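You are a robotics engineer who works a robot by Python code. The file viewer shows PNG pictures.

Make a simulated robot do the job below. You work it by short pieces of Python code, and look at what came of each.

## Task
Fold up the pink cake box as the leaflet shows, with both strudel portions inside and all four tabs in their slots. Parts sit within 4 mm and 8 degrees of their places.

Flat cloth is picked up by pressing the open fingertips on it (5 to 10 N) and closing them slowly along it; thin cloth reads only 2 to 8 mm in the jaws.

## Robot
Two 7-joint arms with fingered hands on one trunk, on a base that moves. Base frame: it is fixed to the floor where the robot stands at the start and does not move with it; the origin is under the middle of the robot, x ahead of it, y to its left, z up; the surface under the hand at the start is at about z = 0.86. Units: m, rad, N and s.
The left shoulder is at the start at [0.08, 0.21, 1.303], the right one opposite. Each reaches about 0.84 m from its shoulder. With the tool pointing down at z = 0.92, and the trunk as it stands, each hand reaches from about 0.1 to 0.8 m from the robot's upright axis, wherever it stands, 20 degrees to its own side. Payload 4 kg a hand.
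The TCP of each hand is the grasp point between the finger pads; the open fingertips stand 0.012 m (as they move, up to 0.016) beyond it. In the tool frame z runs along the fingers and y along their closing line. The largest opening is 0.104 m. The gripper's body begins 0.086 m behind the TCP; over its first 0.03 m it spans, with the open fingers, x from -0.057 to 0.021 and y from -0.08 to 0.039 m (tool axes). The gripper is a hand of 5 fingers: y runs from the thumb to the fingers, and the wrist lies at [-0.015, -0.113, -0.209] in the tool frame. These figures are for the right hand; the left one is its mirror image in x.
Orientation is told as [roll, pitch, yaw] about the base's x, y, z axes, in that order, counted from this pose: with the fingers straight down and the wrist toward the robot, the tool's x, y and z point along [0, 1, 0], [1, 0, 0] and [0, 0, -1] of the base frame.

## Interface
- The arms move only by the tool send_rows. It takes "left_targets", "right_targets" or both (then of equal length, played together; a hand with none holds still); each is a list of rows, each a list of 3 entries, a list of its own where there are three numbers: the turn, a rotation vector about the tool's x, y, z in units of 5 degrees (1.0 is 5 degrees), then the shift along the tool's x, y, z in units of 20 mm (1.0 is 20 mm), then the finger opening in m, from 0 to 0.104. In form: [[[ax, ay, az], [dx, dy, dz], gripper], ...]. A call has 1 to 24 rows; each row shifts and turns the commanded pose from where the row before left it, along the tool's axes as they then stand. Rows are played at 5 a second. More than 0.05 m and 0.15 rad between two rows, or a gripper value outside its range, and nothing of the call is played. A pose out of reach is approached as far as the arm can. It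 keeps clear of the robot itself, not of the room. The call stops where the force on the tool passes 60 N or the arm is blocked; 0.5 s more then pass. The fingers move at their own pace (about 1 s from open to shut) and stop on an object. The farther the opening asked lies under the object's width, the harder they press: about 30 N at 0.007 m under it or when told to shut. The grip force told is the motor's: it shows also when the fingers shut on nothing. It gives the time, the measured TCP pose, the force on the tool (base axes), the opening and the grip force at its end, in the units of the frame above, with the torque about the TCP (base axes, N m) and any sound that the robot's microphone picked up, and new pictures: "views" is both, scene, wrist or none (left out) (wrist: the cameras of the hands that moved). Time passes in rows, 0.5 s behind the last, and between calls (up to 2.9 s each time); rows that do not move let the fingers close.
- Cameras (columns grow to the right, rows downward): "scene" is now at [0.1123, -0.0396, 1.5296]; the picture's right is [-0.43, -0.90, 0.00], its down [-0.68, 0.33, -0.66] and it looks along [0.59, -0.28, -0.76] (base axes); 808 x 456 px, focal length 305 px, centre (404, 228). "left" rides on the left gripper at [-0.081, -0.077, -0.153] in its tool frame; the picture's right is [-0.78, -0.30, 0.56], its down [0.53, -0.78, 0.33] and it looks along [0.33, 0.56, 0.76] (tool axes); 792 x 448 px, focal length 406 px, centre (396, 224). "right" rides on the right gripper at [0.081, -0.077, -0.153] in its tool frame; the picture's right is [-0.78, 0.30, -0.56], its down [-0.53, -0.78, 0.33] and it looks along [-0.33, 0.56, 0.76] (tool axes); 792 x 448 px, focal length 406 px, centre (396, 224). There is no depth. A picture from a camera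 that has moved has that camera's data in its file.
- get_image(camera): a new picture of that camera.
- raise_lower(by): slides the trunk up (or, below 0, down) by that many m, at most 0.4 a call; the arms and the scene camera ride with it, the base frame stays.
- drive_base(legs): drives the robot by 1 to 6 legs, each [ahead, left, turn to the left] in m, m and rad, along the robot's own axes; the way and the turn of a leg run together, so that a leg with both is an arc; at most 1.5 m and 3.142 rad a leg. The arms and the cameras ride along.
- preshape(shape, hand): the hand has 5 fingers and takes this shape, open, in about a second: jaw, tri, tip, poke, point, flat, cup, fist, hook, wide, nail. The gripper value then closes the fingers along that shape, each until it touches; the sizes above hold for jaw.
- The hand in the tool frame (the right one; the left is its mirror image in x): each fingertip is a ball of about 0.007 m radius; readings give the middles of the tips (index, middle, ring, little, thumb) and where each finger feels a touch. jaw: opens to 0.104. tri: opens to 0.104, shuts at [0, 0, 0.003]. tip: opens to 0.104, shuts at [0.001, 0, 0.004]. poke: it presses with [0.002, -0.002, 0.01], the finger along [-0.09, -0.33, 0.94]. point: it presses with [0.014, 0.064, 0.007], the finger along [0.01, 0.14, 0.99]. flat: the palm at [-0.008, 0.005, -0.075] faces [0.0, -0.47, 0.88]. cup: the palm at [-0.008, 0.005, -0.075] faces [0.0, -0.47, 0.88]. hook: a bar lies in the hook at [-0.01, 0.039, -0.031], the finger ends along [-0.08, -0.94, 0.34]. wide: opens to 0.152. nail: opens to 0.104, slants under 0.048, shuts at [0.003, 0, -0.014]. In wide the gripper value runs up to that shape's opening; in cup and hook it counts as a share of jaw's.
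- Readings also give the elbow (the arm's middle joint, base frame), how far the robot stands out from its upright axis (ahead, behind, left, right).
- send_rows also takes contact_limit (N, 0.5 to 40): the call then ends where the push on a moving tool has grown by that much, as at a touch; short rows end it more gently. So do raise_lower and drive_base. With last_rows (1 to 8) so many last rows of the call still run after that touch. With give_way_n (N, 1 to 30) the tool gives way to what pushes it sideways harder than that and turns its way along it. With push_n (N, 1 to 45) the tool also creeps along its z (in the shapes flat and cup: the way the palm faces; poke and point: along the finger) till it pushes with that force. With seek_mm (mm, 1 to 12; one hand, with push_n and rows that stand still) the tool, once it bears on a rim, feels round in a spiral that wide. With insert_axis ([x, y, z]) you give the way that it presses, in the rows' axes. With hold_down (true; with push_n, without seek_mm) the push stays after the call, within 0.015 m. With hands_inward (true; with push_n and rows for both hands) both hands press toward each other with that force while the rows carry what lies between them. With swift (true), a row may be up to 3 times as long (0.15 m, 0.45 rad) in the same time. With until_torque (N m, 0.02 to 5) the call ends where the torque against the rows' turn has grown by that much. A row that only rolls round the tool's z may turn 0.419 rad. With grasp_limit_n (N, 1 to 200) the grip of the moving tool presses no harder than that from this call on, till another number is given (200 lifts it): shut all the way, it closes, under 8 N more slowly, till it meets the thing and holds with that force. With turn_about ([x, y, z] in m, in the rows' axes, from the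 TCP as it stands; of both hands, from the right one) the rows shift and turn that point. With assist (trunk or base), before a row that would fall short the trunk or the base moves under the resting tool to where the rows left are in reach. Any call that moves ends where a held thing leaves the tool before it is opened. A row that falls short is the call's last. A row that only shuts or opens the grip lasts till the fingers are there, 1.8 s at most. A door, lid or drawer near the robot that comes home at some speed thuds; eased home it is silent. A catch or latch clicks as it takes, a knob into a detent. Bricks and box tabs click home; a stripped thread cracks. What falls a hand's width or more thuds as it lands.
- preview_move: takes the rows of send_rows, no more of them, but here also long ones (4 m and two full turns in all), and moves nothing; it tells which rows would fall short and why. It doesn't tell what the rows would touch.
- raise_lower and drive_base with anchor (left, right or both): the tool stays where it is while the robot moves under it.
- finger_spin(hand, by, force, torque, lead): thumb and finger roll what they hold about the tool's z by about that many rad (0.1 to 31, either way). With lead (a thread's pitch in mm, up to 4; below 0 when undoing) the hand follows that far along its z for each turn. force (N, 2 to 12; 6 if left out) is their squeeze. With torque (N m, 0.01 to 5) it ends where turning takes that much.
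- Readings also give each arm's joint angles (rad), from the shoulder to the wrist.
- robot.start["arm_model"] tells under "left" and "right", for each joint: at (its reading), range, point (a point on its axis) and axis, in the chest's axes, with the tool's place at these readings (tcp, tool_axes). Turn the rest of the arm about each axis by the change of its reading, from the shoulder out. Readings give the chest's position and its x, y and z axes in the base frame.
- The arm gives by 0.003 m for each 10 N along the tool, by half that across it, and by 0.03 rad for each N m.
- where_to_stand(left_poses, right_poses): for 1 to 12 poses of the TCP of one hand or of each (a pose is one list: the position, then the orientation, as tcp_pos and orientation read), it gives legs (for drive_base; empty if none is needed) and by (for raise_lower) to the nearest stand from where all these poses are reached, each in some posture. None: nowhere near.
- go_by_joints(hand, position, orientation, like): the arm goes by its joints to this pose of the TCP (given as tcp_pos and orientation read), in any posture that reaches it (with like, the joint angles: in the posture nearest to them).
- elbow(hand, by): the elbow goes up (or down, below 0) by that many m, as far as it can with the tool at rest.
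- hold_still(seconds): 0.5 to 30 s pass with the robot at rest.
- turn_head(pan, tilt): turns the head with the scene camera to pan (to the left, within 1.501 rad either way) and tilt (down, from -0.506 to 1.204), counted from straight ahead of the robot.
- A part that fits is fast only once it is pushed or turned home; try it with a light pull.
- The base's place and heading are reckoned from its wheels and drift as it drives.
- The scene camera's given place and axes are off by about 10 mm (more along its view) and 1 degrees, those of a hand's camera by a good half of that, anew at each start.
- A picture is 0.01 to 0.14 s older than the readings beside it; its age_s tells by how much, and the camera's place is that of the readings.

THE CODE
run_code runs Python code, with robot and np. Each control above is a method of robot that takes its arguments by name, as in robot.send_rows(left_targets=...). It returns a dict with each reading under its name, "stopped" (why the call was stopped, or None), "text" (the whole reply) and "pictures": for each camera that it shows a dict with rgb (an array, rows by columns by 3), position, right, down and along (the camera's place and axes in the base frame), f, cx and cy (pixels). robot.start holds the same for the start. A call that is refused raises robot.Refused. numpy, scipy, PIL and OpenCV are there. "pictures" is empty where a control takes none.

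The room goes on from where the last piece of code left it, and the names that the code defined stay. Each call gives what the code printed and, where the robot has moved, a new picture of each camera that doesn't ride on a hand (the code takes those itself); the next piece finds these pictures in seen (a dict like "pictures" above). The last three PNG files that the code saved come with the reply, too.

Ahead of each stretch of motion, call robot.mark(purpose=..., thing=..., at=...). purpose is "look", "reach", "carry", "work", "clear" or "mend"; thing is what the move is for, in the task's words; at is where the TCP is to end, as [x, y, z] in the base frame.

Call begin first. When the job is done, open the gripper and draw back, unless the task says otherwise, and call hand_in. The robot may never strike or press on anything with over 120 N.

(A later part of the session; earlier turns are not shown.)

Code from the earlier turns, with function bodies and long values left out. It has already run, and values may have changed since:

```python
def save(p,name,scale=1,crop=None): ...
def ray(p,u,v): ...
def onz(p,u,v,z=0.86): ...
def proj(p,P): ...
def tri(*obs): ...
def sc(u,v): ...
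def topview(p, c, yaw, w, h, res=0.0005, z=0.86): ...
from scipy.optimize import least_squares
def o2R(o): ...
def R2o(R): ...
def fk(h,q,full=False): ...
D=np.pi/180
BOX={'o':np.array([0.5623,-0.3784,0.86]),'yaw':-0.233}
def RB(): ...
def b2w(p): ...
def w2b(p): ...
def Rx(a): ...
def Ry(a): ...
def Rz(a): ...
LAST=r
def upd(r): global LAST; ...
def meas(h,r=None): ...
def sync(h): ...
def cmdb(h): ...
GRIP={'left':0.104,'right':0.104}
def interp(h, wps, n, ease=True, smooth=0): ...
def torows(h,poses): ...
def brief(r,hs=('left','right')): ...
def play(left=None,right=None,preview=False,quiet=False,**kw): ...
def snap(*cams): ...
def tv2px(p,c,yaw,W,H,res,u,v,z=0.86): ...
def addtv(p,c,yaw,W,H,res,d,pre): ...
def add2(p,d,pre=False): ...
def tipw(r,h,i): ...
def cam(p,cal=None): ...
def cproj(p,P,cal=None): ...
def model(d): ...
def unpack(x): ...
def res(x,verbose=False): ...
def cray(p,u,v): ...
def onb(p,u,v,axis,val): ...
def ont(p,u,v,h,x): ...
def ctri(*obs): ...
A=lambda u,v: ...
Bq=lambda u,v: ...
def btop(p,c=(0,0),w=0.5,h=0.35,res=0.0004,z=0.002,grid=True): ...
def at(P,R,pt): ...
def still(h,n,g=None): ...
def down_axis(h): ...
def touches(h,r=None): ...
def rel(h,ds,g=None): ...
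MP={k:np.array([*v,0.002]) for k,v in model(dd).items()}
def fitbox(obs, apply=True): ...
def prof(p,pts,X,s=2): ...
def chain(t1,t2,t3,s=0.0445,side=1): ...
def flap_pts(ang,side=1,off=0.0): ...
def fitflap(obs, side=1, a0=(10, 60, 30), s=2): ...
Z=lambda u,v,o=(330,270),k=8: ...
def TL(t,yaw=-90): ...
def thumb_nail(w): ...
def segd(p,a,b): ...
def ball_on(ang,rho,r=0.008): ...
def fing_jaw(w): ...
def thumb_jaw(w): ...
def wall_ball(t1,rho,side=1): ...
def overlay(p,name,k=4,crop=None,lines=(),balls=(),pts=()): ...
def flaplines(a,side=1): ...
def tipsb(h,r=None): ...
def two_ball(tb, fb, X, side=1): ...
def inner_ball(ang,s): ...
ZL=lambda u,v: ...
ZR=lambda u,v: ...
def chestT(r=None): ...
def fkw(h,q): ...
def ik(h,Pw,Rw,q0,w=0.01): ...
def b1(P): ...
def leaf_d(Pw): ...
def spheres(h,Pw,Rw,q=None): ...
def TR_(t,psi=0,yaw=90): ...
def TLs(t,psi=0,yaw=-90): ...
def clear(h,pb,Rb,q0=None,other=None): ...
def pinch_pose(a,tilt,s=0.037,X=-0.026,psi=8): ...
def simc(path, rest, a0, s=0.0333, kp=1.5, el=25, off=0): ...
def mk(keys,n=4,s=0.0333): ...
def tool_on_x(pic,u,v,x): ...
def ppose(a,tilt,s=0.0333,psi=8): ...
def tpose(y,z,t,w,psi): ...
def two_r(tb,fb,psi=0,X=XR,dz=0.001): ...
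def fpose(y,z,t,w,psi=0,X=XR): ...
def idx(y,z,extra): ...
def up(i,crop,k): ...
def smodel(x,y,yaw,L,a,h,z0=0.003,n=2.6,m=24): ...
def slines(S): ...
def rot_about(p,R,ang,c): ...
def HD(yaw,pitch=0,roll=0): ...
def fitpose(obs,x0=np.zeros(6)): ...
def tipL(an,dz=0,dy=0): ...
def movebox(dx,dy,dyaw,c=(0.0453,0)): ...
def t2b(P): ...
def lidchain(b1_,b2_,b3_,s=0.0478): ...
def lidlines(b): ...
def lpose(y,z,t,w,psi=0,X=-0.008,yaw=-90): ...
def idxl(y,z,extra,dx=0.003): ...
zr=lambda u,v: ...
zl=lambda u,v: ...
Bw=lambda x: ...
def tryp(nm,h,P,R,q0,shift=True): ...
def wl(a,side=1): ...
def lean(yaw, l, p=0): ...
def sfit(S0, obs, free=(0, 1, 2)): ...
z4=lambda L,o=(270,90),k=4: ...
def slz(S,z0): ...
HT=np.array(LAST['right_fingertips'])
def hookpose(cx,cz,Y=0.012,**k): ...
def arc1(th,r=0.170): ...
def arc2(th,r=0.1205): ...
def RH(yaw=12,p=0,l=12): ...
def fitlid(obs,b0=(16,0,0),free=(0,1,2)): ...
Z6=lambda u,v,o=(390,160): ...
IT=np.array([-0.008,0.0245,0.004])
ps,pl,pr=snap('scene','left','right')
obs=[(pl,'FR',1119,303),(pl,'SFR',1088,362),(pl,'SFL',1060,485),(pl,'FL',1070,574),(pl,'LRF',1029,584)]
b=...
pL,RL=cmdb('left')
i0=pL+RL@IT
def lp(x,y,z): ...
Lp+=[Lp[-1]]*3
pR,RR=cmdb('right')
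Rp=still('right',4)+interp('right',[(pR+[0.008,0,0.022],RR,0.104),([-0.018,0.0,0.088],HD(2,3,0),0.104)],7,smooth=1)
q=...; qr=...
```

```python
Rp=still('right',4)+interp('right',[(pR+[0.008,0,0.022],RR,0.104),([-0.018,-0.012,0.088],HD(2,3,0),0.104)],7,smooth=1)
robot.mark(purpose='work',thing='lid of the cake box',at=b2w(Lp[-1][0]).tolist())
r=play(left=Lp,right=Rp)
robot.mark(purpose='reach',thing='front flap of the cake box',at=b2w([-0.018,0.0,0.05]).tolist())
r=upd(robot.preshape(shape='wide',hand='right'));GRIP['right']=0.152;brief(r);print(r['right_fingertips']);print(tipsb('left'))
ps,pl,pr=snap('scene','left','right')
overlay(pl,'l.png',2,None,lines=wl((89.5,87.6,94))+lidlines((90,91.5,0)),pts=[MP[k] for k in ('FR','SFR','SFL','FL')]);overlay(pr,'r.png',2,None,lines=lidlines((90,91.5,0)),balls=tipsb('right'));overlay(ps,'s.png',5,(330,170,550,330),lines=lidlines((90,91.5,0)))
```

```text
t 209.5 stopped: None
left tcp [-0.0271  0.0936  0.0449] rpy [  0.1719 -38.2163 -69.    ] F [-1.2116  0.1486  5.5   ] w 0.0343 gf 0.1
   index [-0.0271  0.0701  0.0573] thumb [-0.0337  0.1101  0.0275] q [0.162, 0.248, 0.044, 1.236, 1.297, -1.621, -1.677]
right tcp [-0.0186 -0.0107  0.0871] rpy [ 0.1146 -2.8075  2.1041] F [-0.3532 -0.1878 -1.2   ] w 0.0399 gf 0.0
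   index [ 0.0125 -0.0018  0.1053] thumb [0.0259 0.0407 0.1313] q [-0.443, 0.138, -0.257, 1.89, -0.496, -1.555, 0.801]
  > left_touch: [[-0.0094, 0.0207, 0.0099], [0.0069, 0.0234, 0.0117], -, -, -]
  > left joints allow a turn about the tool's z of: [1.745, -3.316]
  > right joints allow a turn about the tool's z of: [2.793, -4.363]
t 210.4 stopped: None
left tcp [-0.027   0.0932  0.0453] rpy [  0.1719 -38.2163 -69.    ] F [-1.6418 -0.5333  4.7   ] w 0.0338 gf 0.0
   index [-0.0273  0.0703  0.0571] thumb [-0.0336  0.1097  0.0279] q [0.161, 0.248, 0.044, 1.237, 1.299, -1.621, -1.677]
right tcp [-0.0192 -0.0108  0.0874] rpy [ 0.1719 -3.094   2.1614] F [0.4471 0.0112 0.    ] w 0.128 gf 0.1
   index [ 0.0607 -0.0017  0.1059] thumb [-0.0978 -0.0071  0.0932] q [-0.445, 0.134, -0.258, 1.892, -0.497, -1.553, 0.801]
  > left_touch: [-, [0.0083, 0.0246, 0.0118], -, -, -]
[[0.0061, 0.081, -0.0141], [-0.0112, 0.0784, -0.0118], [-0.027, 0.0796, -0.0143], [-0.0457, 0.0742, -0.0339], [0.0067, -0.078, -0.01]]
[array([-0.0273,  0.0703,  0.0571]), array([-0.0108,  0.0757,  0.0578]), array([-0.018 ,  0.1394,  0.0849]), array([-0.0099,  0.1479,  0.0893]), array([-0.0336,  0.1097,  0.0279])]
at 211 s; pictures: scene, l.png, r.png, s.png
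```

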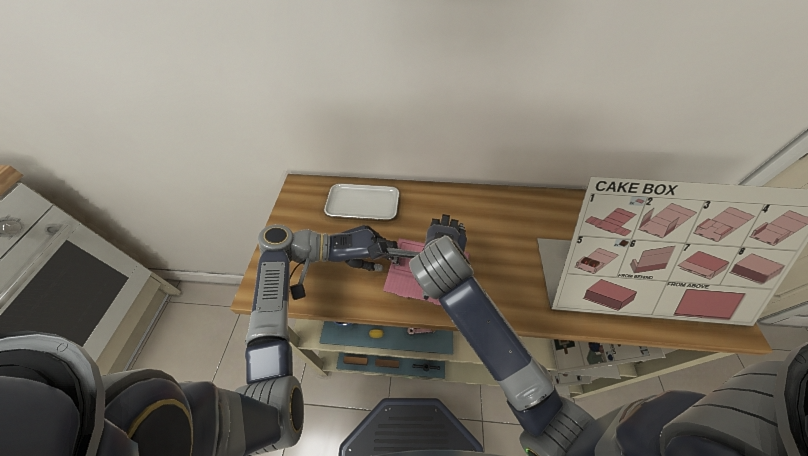

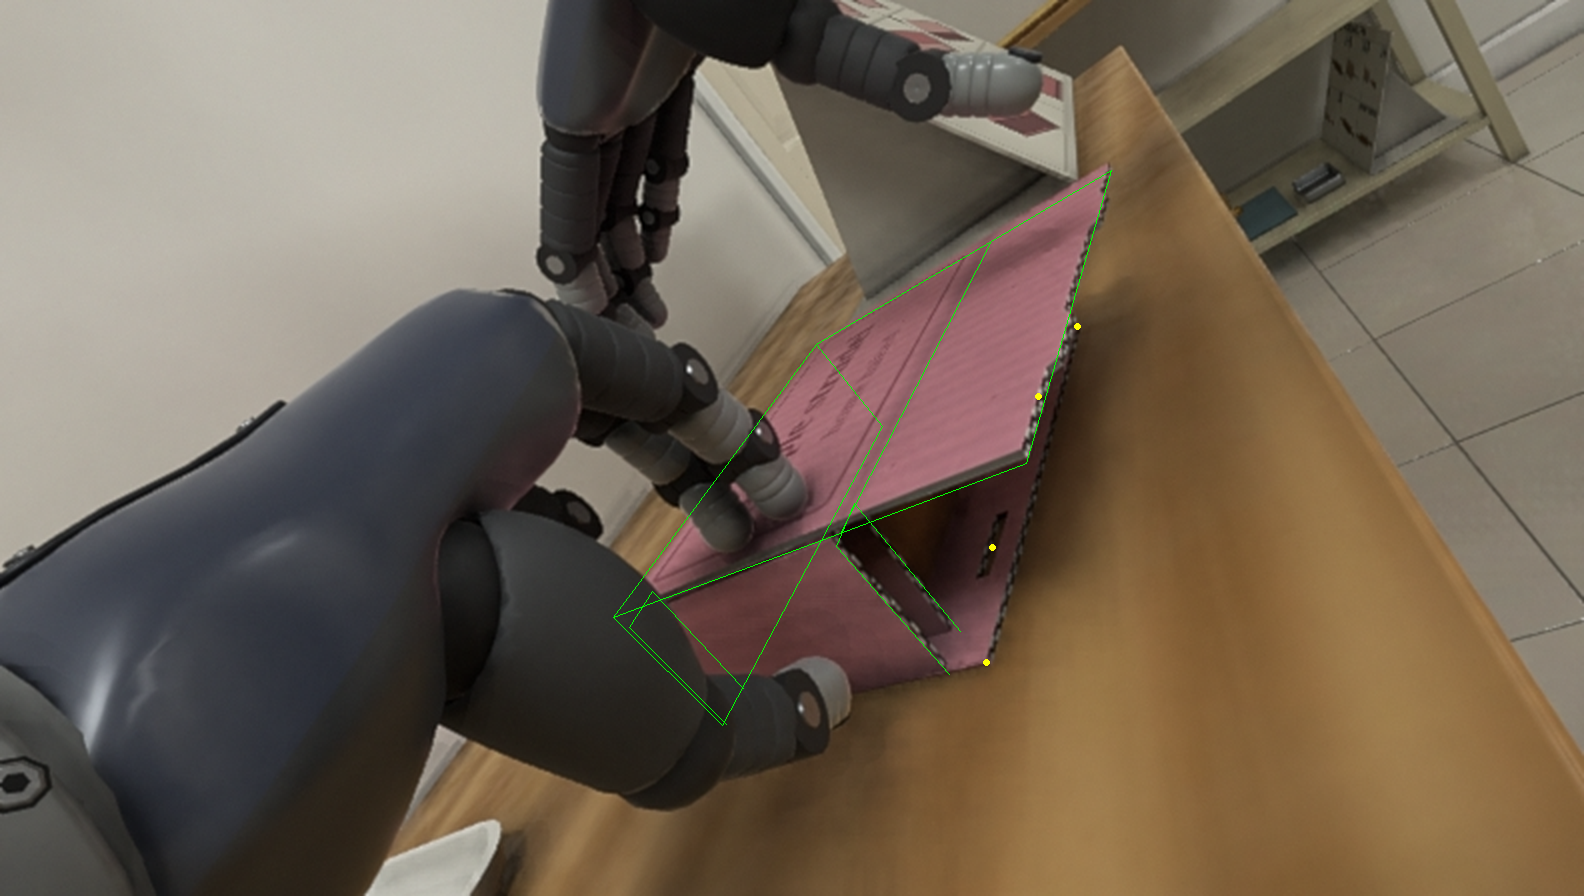

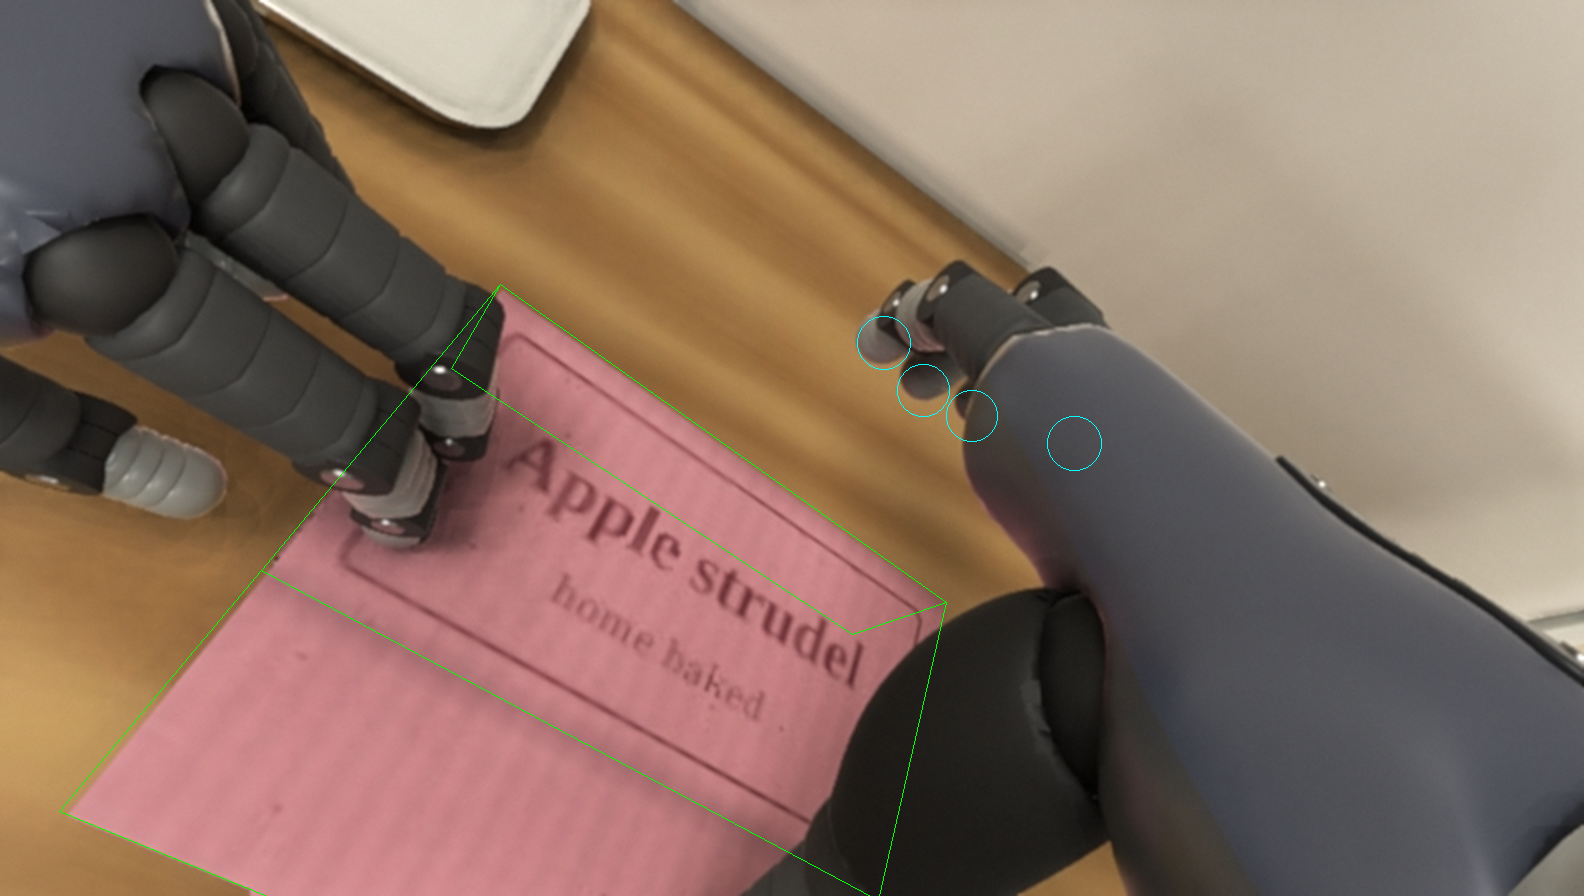

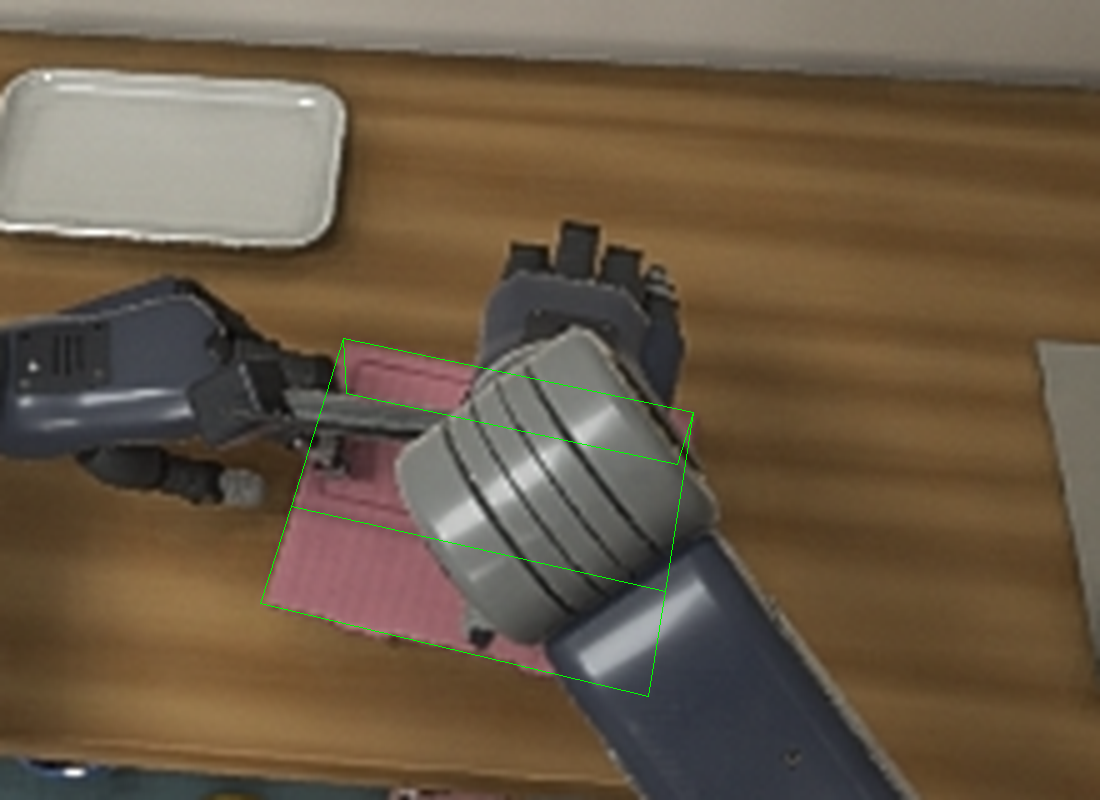

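```python
gw=0.112
Rp=[(p,R,gw) for p,R,_ in interp('right',[([-0.016,0.004,0.069],HD(0,0,0),gw)],5)]
r=play(right=Rp,grasp_limit_n=12);print(r['right_fingertips']);print(tipsb('right'))
ps,pl,pr=snap('scene','left','right')
overlay(pl,'l.png',3,(250,0,620,380),lines=lidlines((90,91.5,0)),balls=tipsb('right'));overlay(pr,'r.png',2,None,lines=lidlines((90,91.5,0)),balls=tipsb('right'))
```

```text
t 212.3 stopped: None
left tcp [-0.0255  0.0927  0.0456] rpy [  0.1719 -38.2163 -69.    ] F [ 1.1871 -0.9544  5.2   ] w 0.0339 gf 0.0
   index [-0.0258  0.0697  0.0574] thumb [-0.0321  0.1091  0.0282] q [0.161, 0.248, 0.044, 1.236, 1.299, -1.621, -1.677]
right tcp [-0.0153  0.0051  0.0693] rpy [ 0.0573 -0.2292 -0.0159] F [-0.6124 -0.5522 -0.6   ] w 0.1124 gf 0.0
   index [0.0464 0.0107 0.0689] thumb [-0.0769  0.0049  0.0691] q [-0.466, 0.195, -0.26, 1.78, -0.475, -1.573, 0.878]
  > left_touch: [-, [0.0072, 0.0234, 0.0123], -, -, -]
  > right joints allow a turn about the tool's z of: [2.618, -4.363]
[[0.0056, 0.0617, 0.0007], [-0.011, 0.0621, 0.002], [-0.0269, 0.064, -0.0021], [-0.043, 0.0609, -0.0222], [-0.0002, -0.0616, 0.0]]
[array([0.0464, 0.0107, 0.0689]), array([ 0.0468, -0.0059,  0.0675]), array([ 0.0487, -0.0218,  0.0716]), array([ 0.0455, -0.0379,  0.0917]), array([-0.0769,  0.0049,  0.0691])]
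at 212 s; pictures: scene, l.png, r.png
```

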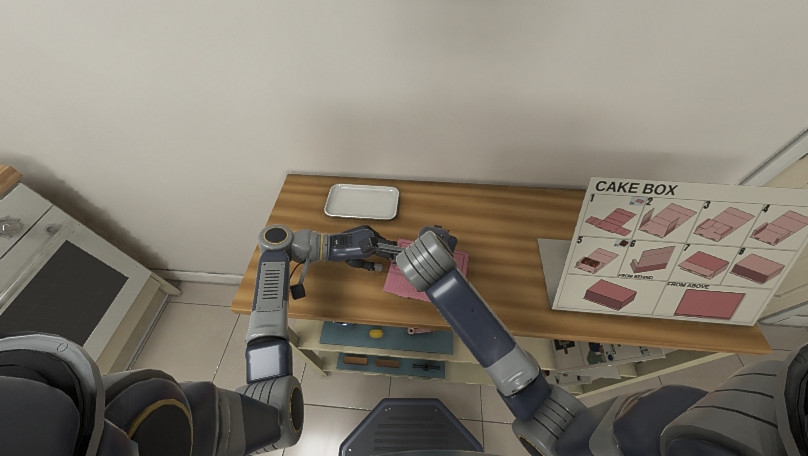

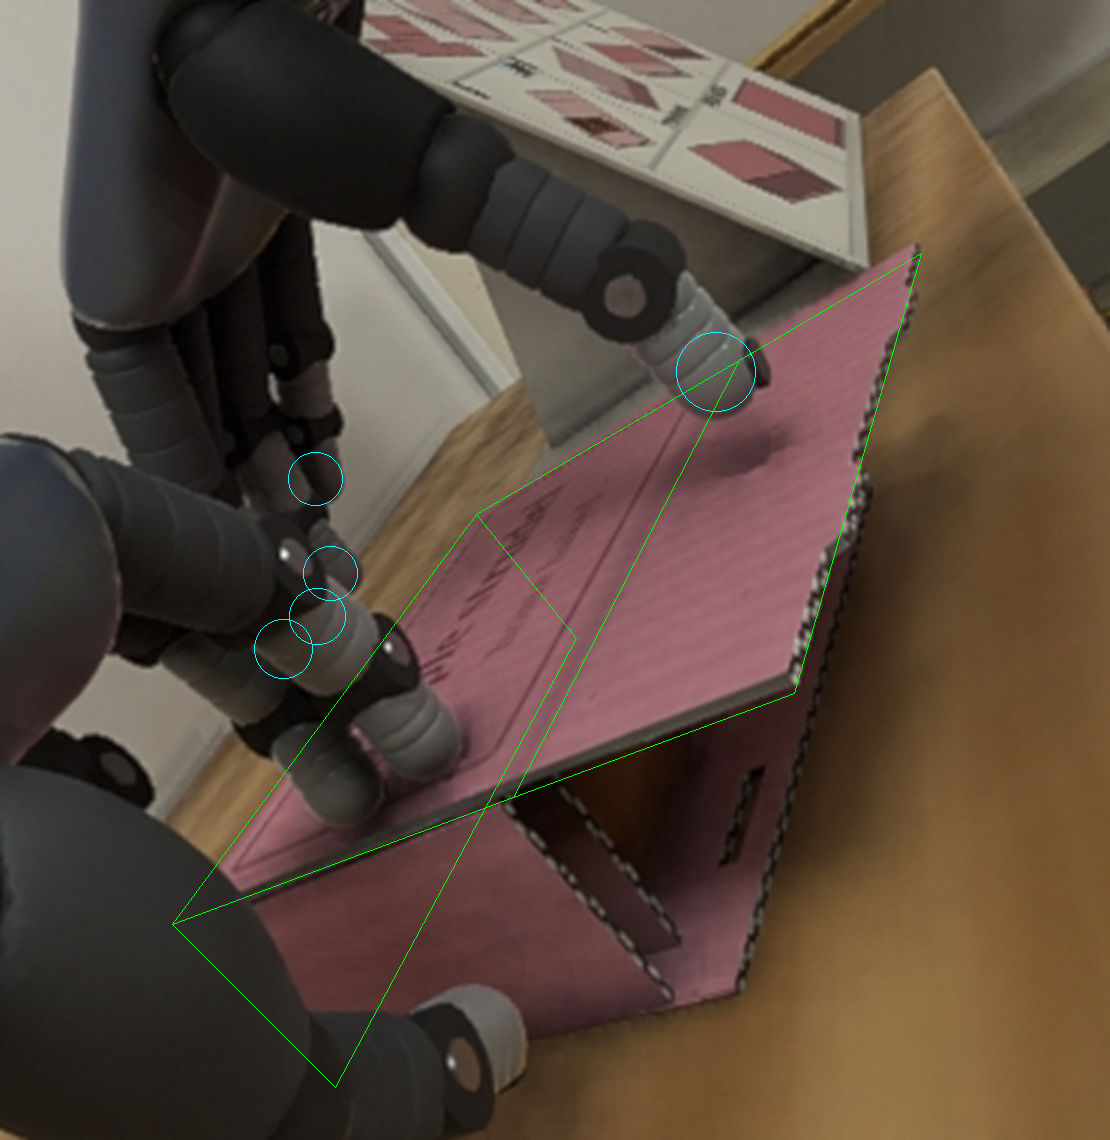

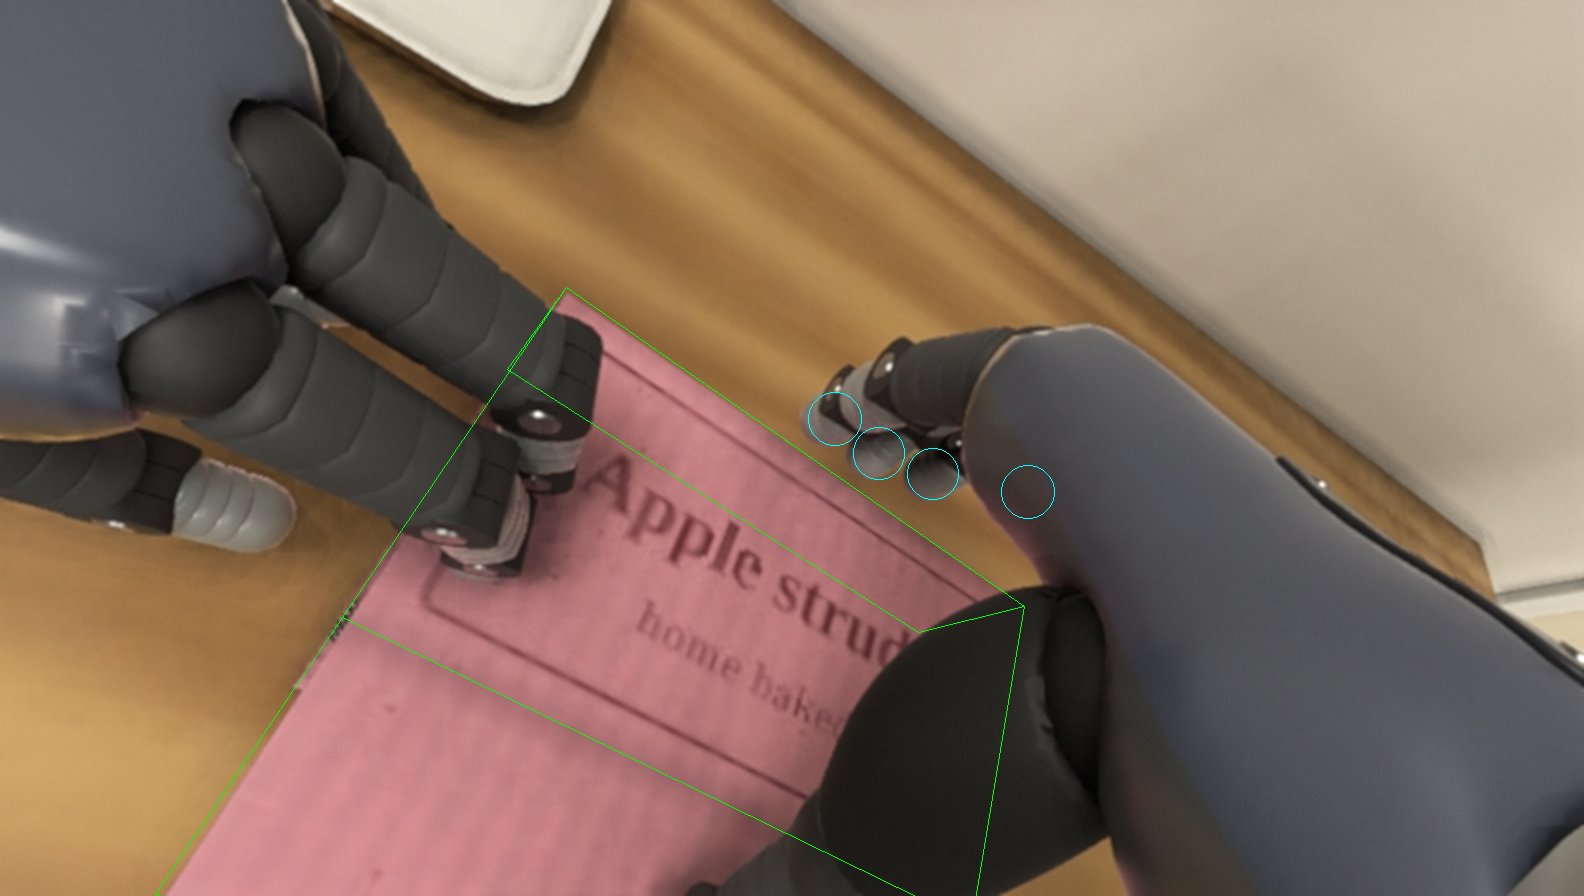

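```python
WT=np.array(LAST['right_fingertips']);TH=WT[4];MI=WT[1]
def tc(beta,s,C=(-0.0464,0.0487)):
    b=beta*D;return np.array([C[0]-s*np.cos(b)-0.008*np.sin(b),C[1]-s*np.sin(b)+0.008*np.cos(b)])
def spose(T,pitch,w,Y=0.005,th=None):
    R=HD(0,pitch);return (at([T[0],Y,T[1]],R,TH if th is None else th),R,w)
def fclear(P):  # distance of a tip centre to the box's rear corner/wall
    return np.hypot(max(P[0]-0.0463,0),max(P[2]-0.0515,0))
Rp=[spose([-0.078,0.062],1,gw)]
for be in (3,14,26,37,47,55,61,65):
    T=tc(be,0.032-0.0035*be/65)
    for pt in np.arange(22,0,-0.25):
        p=spose(T,pt-0.25,gw);F=p[0]+p[1]@MI
        if fclear(F)<0.0085 or F[2]<0.0435: break
    p=spose(T,pt,gw);Rp.append(p);print(be,T.round(4),pt,(p[0]+p[1]@MI).round(4))
play(right=Rp,preview=True)
```

```text
3 [-0.0786  0.055 ] 3.25 [ 0.045  -0.0058  0.06  ]
14 [-0.0787  0.0489] 6.25 [ 0.0445 -0.0058  0.0604]
26 [-0.0774  0.0425] 9.25 [ 0.045  -0.0058  0.0604]
37 [-0.0752  0.037 ] 11.75 [ 0.0463 -0.0058  0.0603]
47 [-0.0723  0.0326] 13.75 [ 0.0483 -0.0058  0.0601]
55 [-0.0696  0.0295] 14.75 [ 0.0505 -0.0058  0.0591]
61 [-0.0673  0.0275] 14.75 [ 0.0528 -0.0058  0.057 ]
65 [-0.0657  0.0263] 9.0 [ 0.0568 -0.0058  0.0436]
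every row is in reach
right fingertips at the last pose, as now bent (base frame): [[0.566, -0.32, 0.904], [0.558, -0.335, 0.903], [0.552, -0.35, 0.907], [0.539, -0.361, 0.927], [0.455, -0.268, 0.886]]
at 212 s; pictures: scene
```

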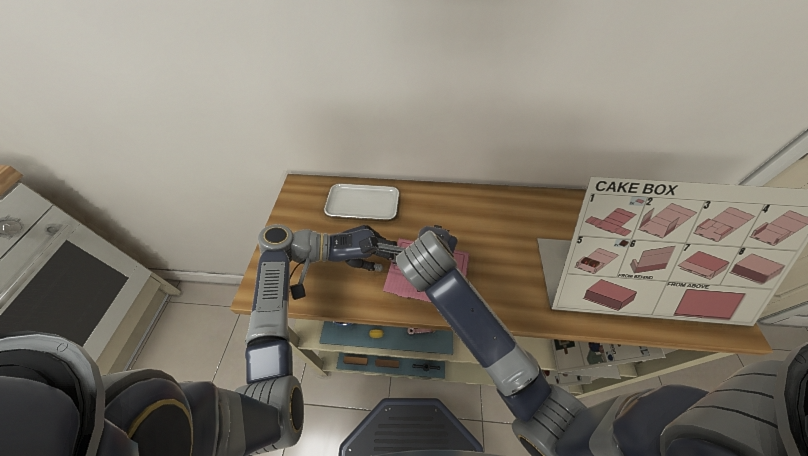

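```python
Rp=Rp[:-2]+[spose(tc(61,0.0287),14.25,gw),spose(tc(64,0.0286),12.5,gw),spose(tc(65,0.0285),9.5,gw)]
robot.mark(purpose='work',thing='front flap of the cake box',at=b2w(Rp[-1][0]).tolist())
r=play(right=Rp,contact_limit=12);print(r['right_fingertips']);print(tipsb('right'),touches('right')[1])
ps,pl,pr=snap('scene','left','right')
overlay(pl,'l.png',5,(350,100,600,360),lines=lidlines((90,91.2,64)),balls=tipsb('right')[4:],pts=[MP[k] for k in ('FR','SFR','SFL','FL')]);overlay(pr,'r.png',2,None,lines=lidlines((90,91.2,64)),balls=tipsb('right'))
```

```text
t 214.8 stopped: None
left tcp [-0.0253  0.093   0.046 ] rpy [  0.1719 -38.3882 -68.9427] F [ 1.2228 -0.5956  5.5   ] w 0.0334 gf 0.1
   index [-0.0256  0.0701  0.0578] thumb [-0.0319  0.1094  0.0285] q [0.161, 0.251, 0.044, 1.234, 1.299, -1.62, -1.677]
right tcp [-0.0074  0.0079  0.0367] rpy [-0.0573 -9.1673  0.2133] F [-3.5072 -1.0721  2.5   ] w 0.1131 gf 0.1
   index [0.0546 0.0137 0.0473] thumb [-0.0699  0.0079  0.0271] q [-0.482, 0.091, -0.295, 1.703, -0.656, -1.353, 1.021]
  > left_touch: [-, [0.0082, 0.0225, 0.0119], -, -, -]
  > right_touch: [[0.0052, 0.0567, -0.0029], -, -, -, [-0.0008, -0.0586, 0.0043]]
  > right joints allow a turn about the tool's z of: [2.618, -4.538]
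[[0.0055, 0.0629, -0.0006], [-0.0113, 0.0629, 0.0017], [-0.0269, 0.064, -0.0021], [-0.043, 0.0609, -0.0222], [0.0002, -0.0632, -0.0005]]
[array([0.0546, 0.0137, 0.0473]), array([ 0.055 , -0.0031,  0.0451]), array([ 0.0556, -0.0187,  0.049 ]), array([ 0.0493, -0.0348,  0.0684]), array([-0.0699,  0.0079,  0.0271])] [array([0.0481, 0.0133, 0.0486]), None, None, None, array([-0.0646,  0.0069,  0.0231])]
at 215 s; pictures: scene, l.png, r.png
```

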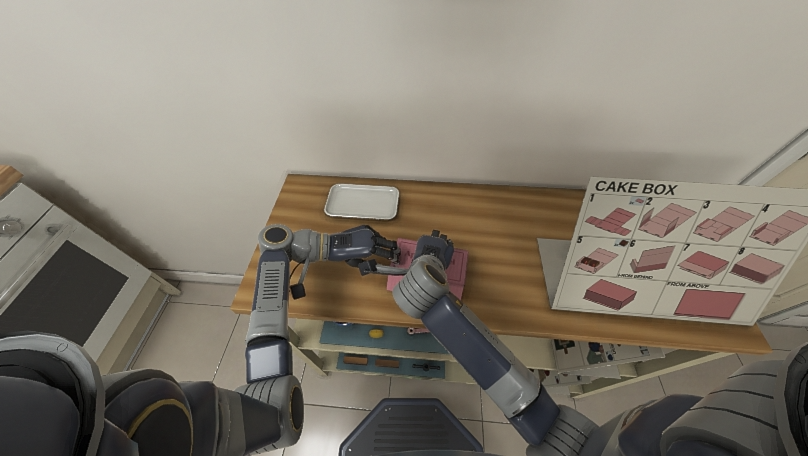

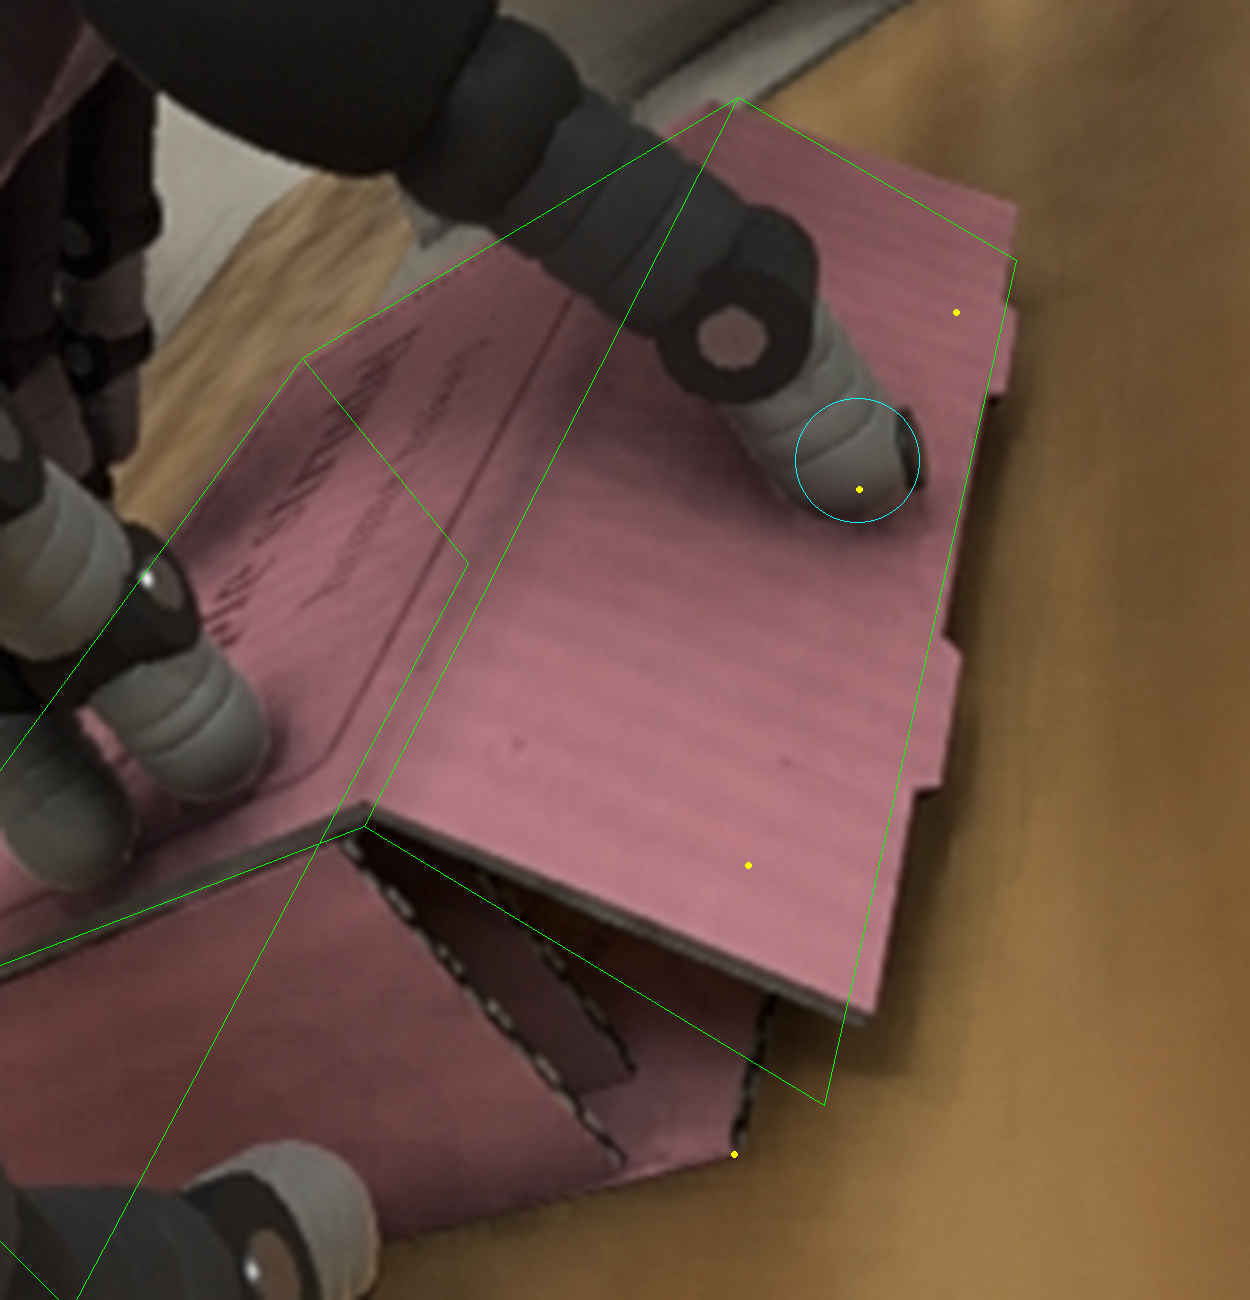

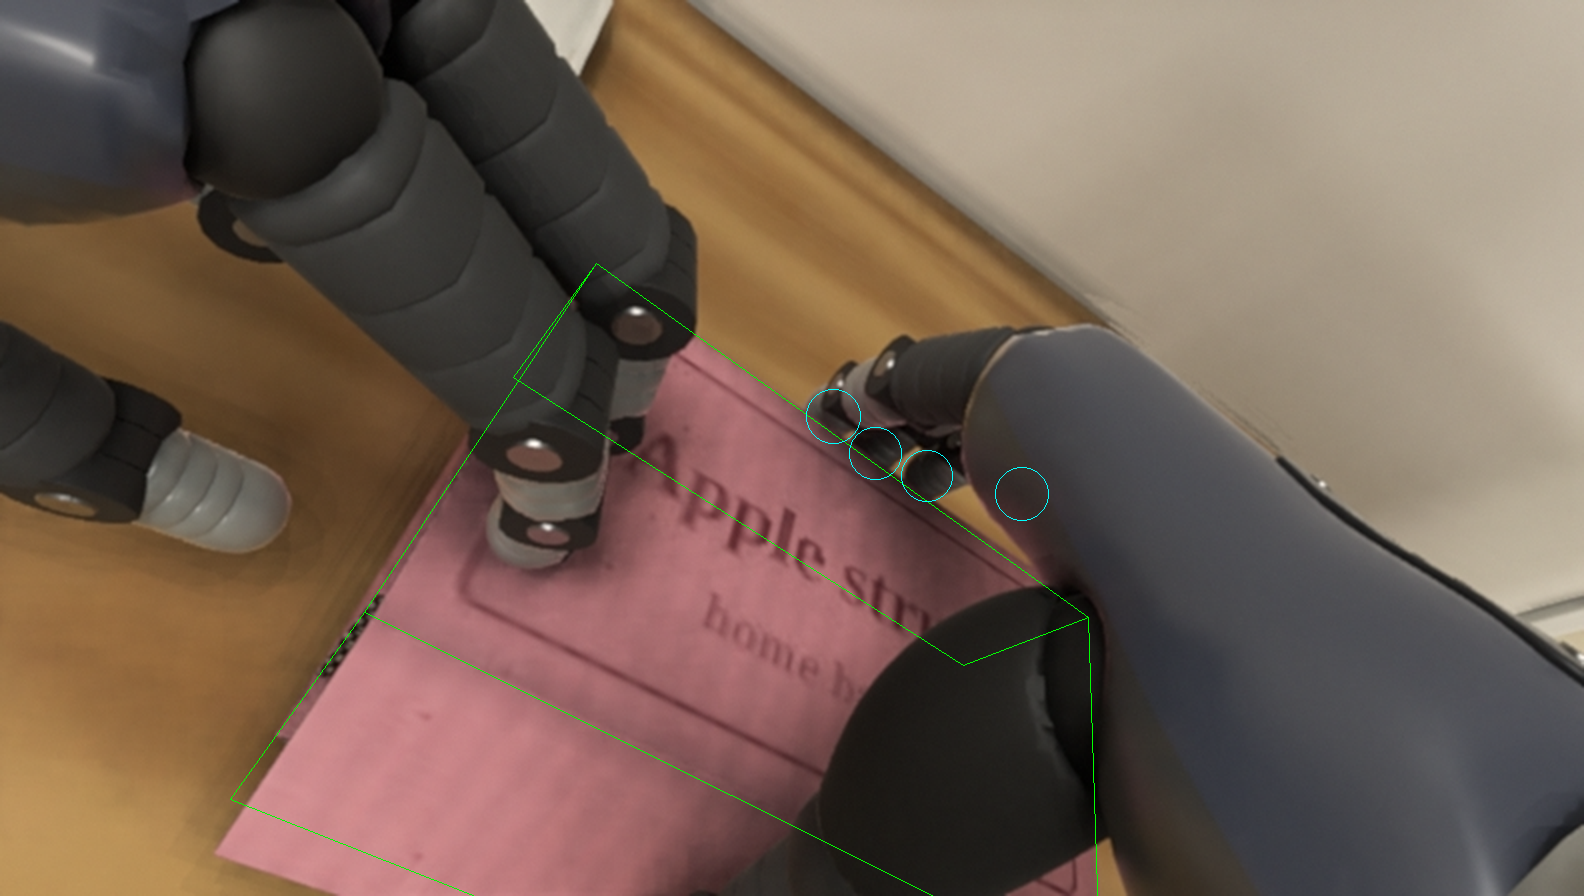

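```python
Z5=lambda u,v,o=(350,100):Z(u,v,o,5)
def fitall(obs,b0=(90,91,55),prior=(0.003,0.002,2.0),show=True):
    # unknown: dx,dy,dyaw,b1,b2,b3, flap length, per-camera offsets
    cams=sorted({o[0]['cam'] for o in obs})
    def P(x,k):
        if isinstance(k,str): p=MP[k]
        elif len(k)==3 and isinstance(k[0],int):
            C=lidchain(*x[3:6],s=k[2]);p=np.array([C[k[0],0],k[1],C[k[0],1]])
        else: p=np.array(k)
        return Rz(x[2])@p+[x[0],x[1],0]
    def f(x):
        out=[]
        for p,k,u,v in obs:
            j=cams.index(p['cam']);out+=list((cproj(p,b2w(P(x,k)+x[6+3*j:9+3*j]))-np.array([u,v])/2)/0.8)
        out+=list(x[6:]/0.0012)+[(x[3]-b0[0])/3]
        return np.array(out)
    s=least_squares(f,np.r_[0,0,0,b0,np.zeros(3*len(cams))],x_scale=np.r_[0.001,0.001,1,1,1,1,[0.001]*3*len(cams)])
    x=s.x;sd=np.sqrt(np.diag(np.linalg.pinv(s.jac.T@s.jac)))
    print('box',x[:2].round(4),x[2].round(1),'angles',x[3:6].round(1),'+-',sd[3:6].round(1),'offs',dict(zip(cams,x[6:].reshape(-1,3).round(4).tolist())));print(' res',s.fun[:2*len(obs)].round(1));print(' chain',lidchain(*x[3:6]).round(4).tolist())
    return x
Lf=0.0478
obs=[(pl,'FL',*Z5(738,1145)),(pl,'LRF',*Z5(625,1165)),(pl,(-0.0432,0.0844,0.0455),*Z5(345,843)),(pl,(2,0.0841,Lf),*Z5(366,812)),(pl,(3,0.0841,Lf),*Z5(868,1020)),(pl,(3,-0.0841,Lf),*Z5(1016,209)),(pl,(2,-0.0841,Lf),*Z5(712,104)),(pr,(3,0.0841,Lf),216,853)]
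x=fitall(obs)
for uv in [(960,657),(941,786),(1017,313),(1006,392)]:
    # tab corners, on the flap plane
    o_,d_=cray(pl,*(np.array(Z5(*uv))/2));o_=w2b(o_);d_=RB().T@d_
    o_=Rz(-x[2])@(o_-x[6:9]-[x[0],x[1],0]);d_=Rz(-x[2])@d_
    C=lidchain(*x[3:6]);e=(C[3]-C[2])/Lf;n_=np.array([e[1],0,-e[0]]);c=np.array([C[2,0],0,C[2,1]])+0.001*n_
    P=o_+d_*((c-o_)@n_)/(d_@n_);print(P.round(4),round((P-c)@np.array([e[0],0,e[1]]),4))
```

```text
box [0.0026 0.0001] 1.6 angles [90.5 90.6 52.6] +- [0.6 0.7 0.8] offs {'left': [-0.0001, 0.0005, 0.0011], 'right': [0.0001, -0.0005, 0.0]}
 res [-2.4 -1.6  0.9 -0.2  1.9  1.6 -1.5 -0.7  1.1  0.7  0.7  0.4 -0.6  0.1
 -0.1 -0. ]
 chain [[0.0453, 0.001], [0.0449, 0.0505], [-0.0468, 0.0488], [-0.0751, 0.0103]]
[-0.0771  0.0296  0.0093] 0.0498
[-0.0772  0.0512  0.0091] 0.05
[-0.077  -0.0504  0.0094] 0.0497
[-0.0772 -0.0286  0.0091] 0.05
at 215 s; pictures: none, as the robot has not moved
```

```python
movebox(x[0],x[1],x[2],c=(0,0))
print(cmdb('right')[0],meas('right')[0],tipsb('right'),cmdb('left')[0]+cmdb('left')[1]@IT)
p0,R0_=cmdb('right');Yr=p0[1]
R1=HD(-0.5,11);P1=np.array([-0.0052,Yr,0.0342])
Rp=[(p,R,0.1045) for p,R,_ in interp('right',[(P1,R1,0.1045)],3)]+[(P1,R1,0.1045)]
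r=play(right=Rp);print(r['right_fingertips']);print(tipsb('right'),touches('right')[1])
ps,pl,pr=snap('scene','left','right')
overlay(pl,'l.png',5,(350,100,600,360),lines=lidlines((90,91.2,67)),pts=[MP[k] for k in ('FR','SFR','SFL','FL')]);overlay(pr,'r.png',1,None,lines=lidlines((90,91.2,67)),balls=tipsb('right'))
```

```text
[-0.0074  0.0053  0.0364] [-0.0098  0.0081  0.0367] [array([0.0523, 0.0121, 0.0473]), array([ 0.0523, -0.0047,  0.0451]), array([ 0.0524, -0.0203,  0.049 ]), array([ 0.0457, -0.0362,  0.0684]), array([-0.0722,  0.0099,  0.0271])] [-0.0257  0.0707  0.055 ]
t 216.2 stopped: None
left tcp [-0.0254  0.094   0.0459] rpy [  0.2292 -38.2163 -70.4375] F [1.4312 0.0404 6.4   ] w 0.0332 gf 0.1
   index [-0.0262  0.0711  0.0577] thumb [-0.0316  0.1106  0.0285] q [0.162, 0.25, 0.044, 1.234, 1.299, -1.62, -1.677]
right tcp [-0.0074  0.0067  0.0367] rpy [  0.     -10.8862  -0.8231] F [-1.7451 -0.3078  3.7   ] w 0.1095 gf 5.4
   index [0.0534 0.0117 0.0459] thumb [-0.0656  0.0077  0.0254] q [-0.48, 0.077, -0.298, 1.696, -0.684, -1.314, 1.033]
  > left_touch: [-, [0.0084, 0.0221, 0.012], -, -, -]
  > right_touch: [[0.0057, 0.0532, -0.0042], -, -, -, [0.0002, -0.0554, 0.0049]]
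  > right joints allow a turn about the tool's z of: [2.618, -4.538]
[[0.0059, 0.0614, 0.0024], [-0.0109, 0.06, 0.0029], [-0.0277, 0.0621, -0.0003], [-0.0427, 0.0538, -0.0185], [0.0002, -0.0593, 0.0001]]
[array([0.0534, 0.0117, 0.0459]), array([ 0.0519, -0.0051,  0.0452]), array([ 0.0531, -0.0219,  0.0487]), array([ 0.0413, -0.0367,  0.065 ]), array([-0.0656,  0.0077,  0.0254])] [array([0.0441, 0.0116, 0.0509]), None, None, None, array([-0.0609,  0.0076,  0.0214])]
at 216 s; pictures: scene, l.png, r.png
```

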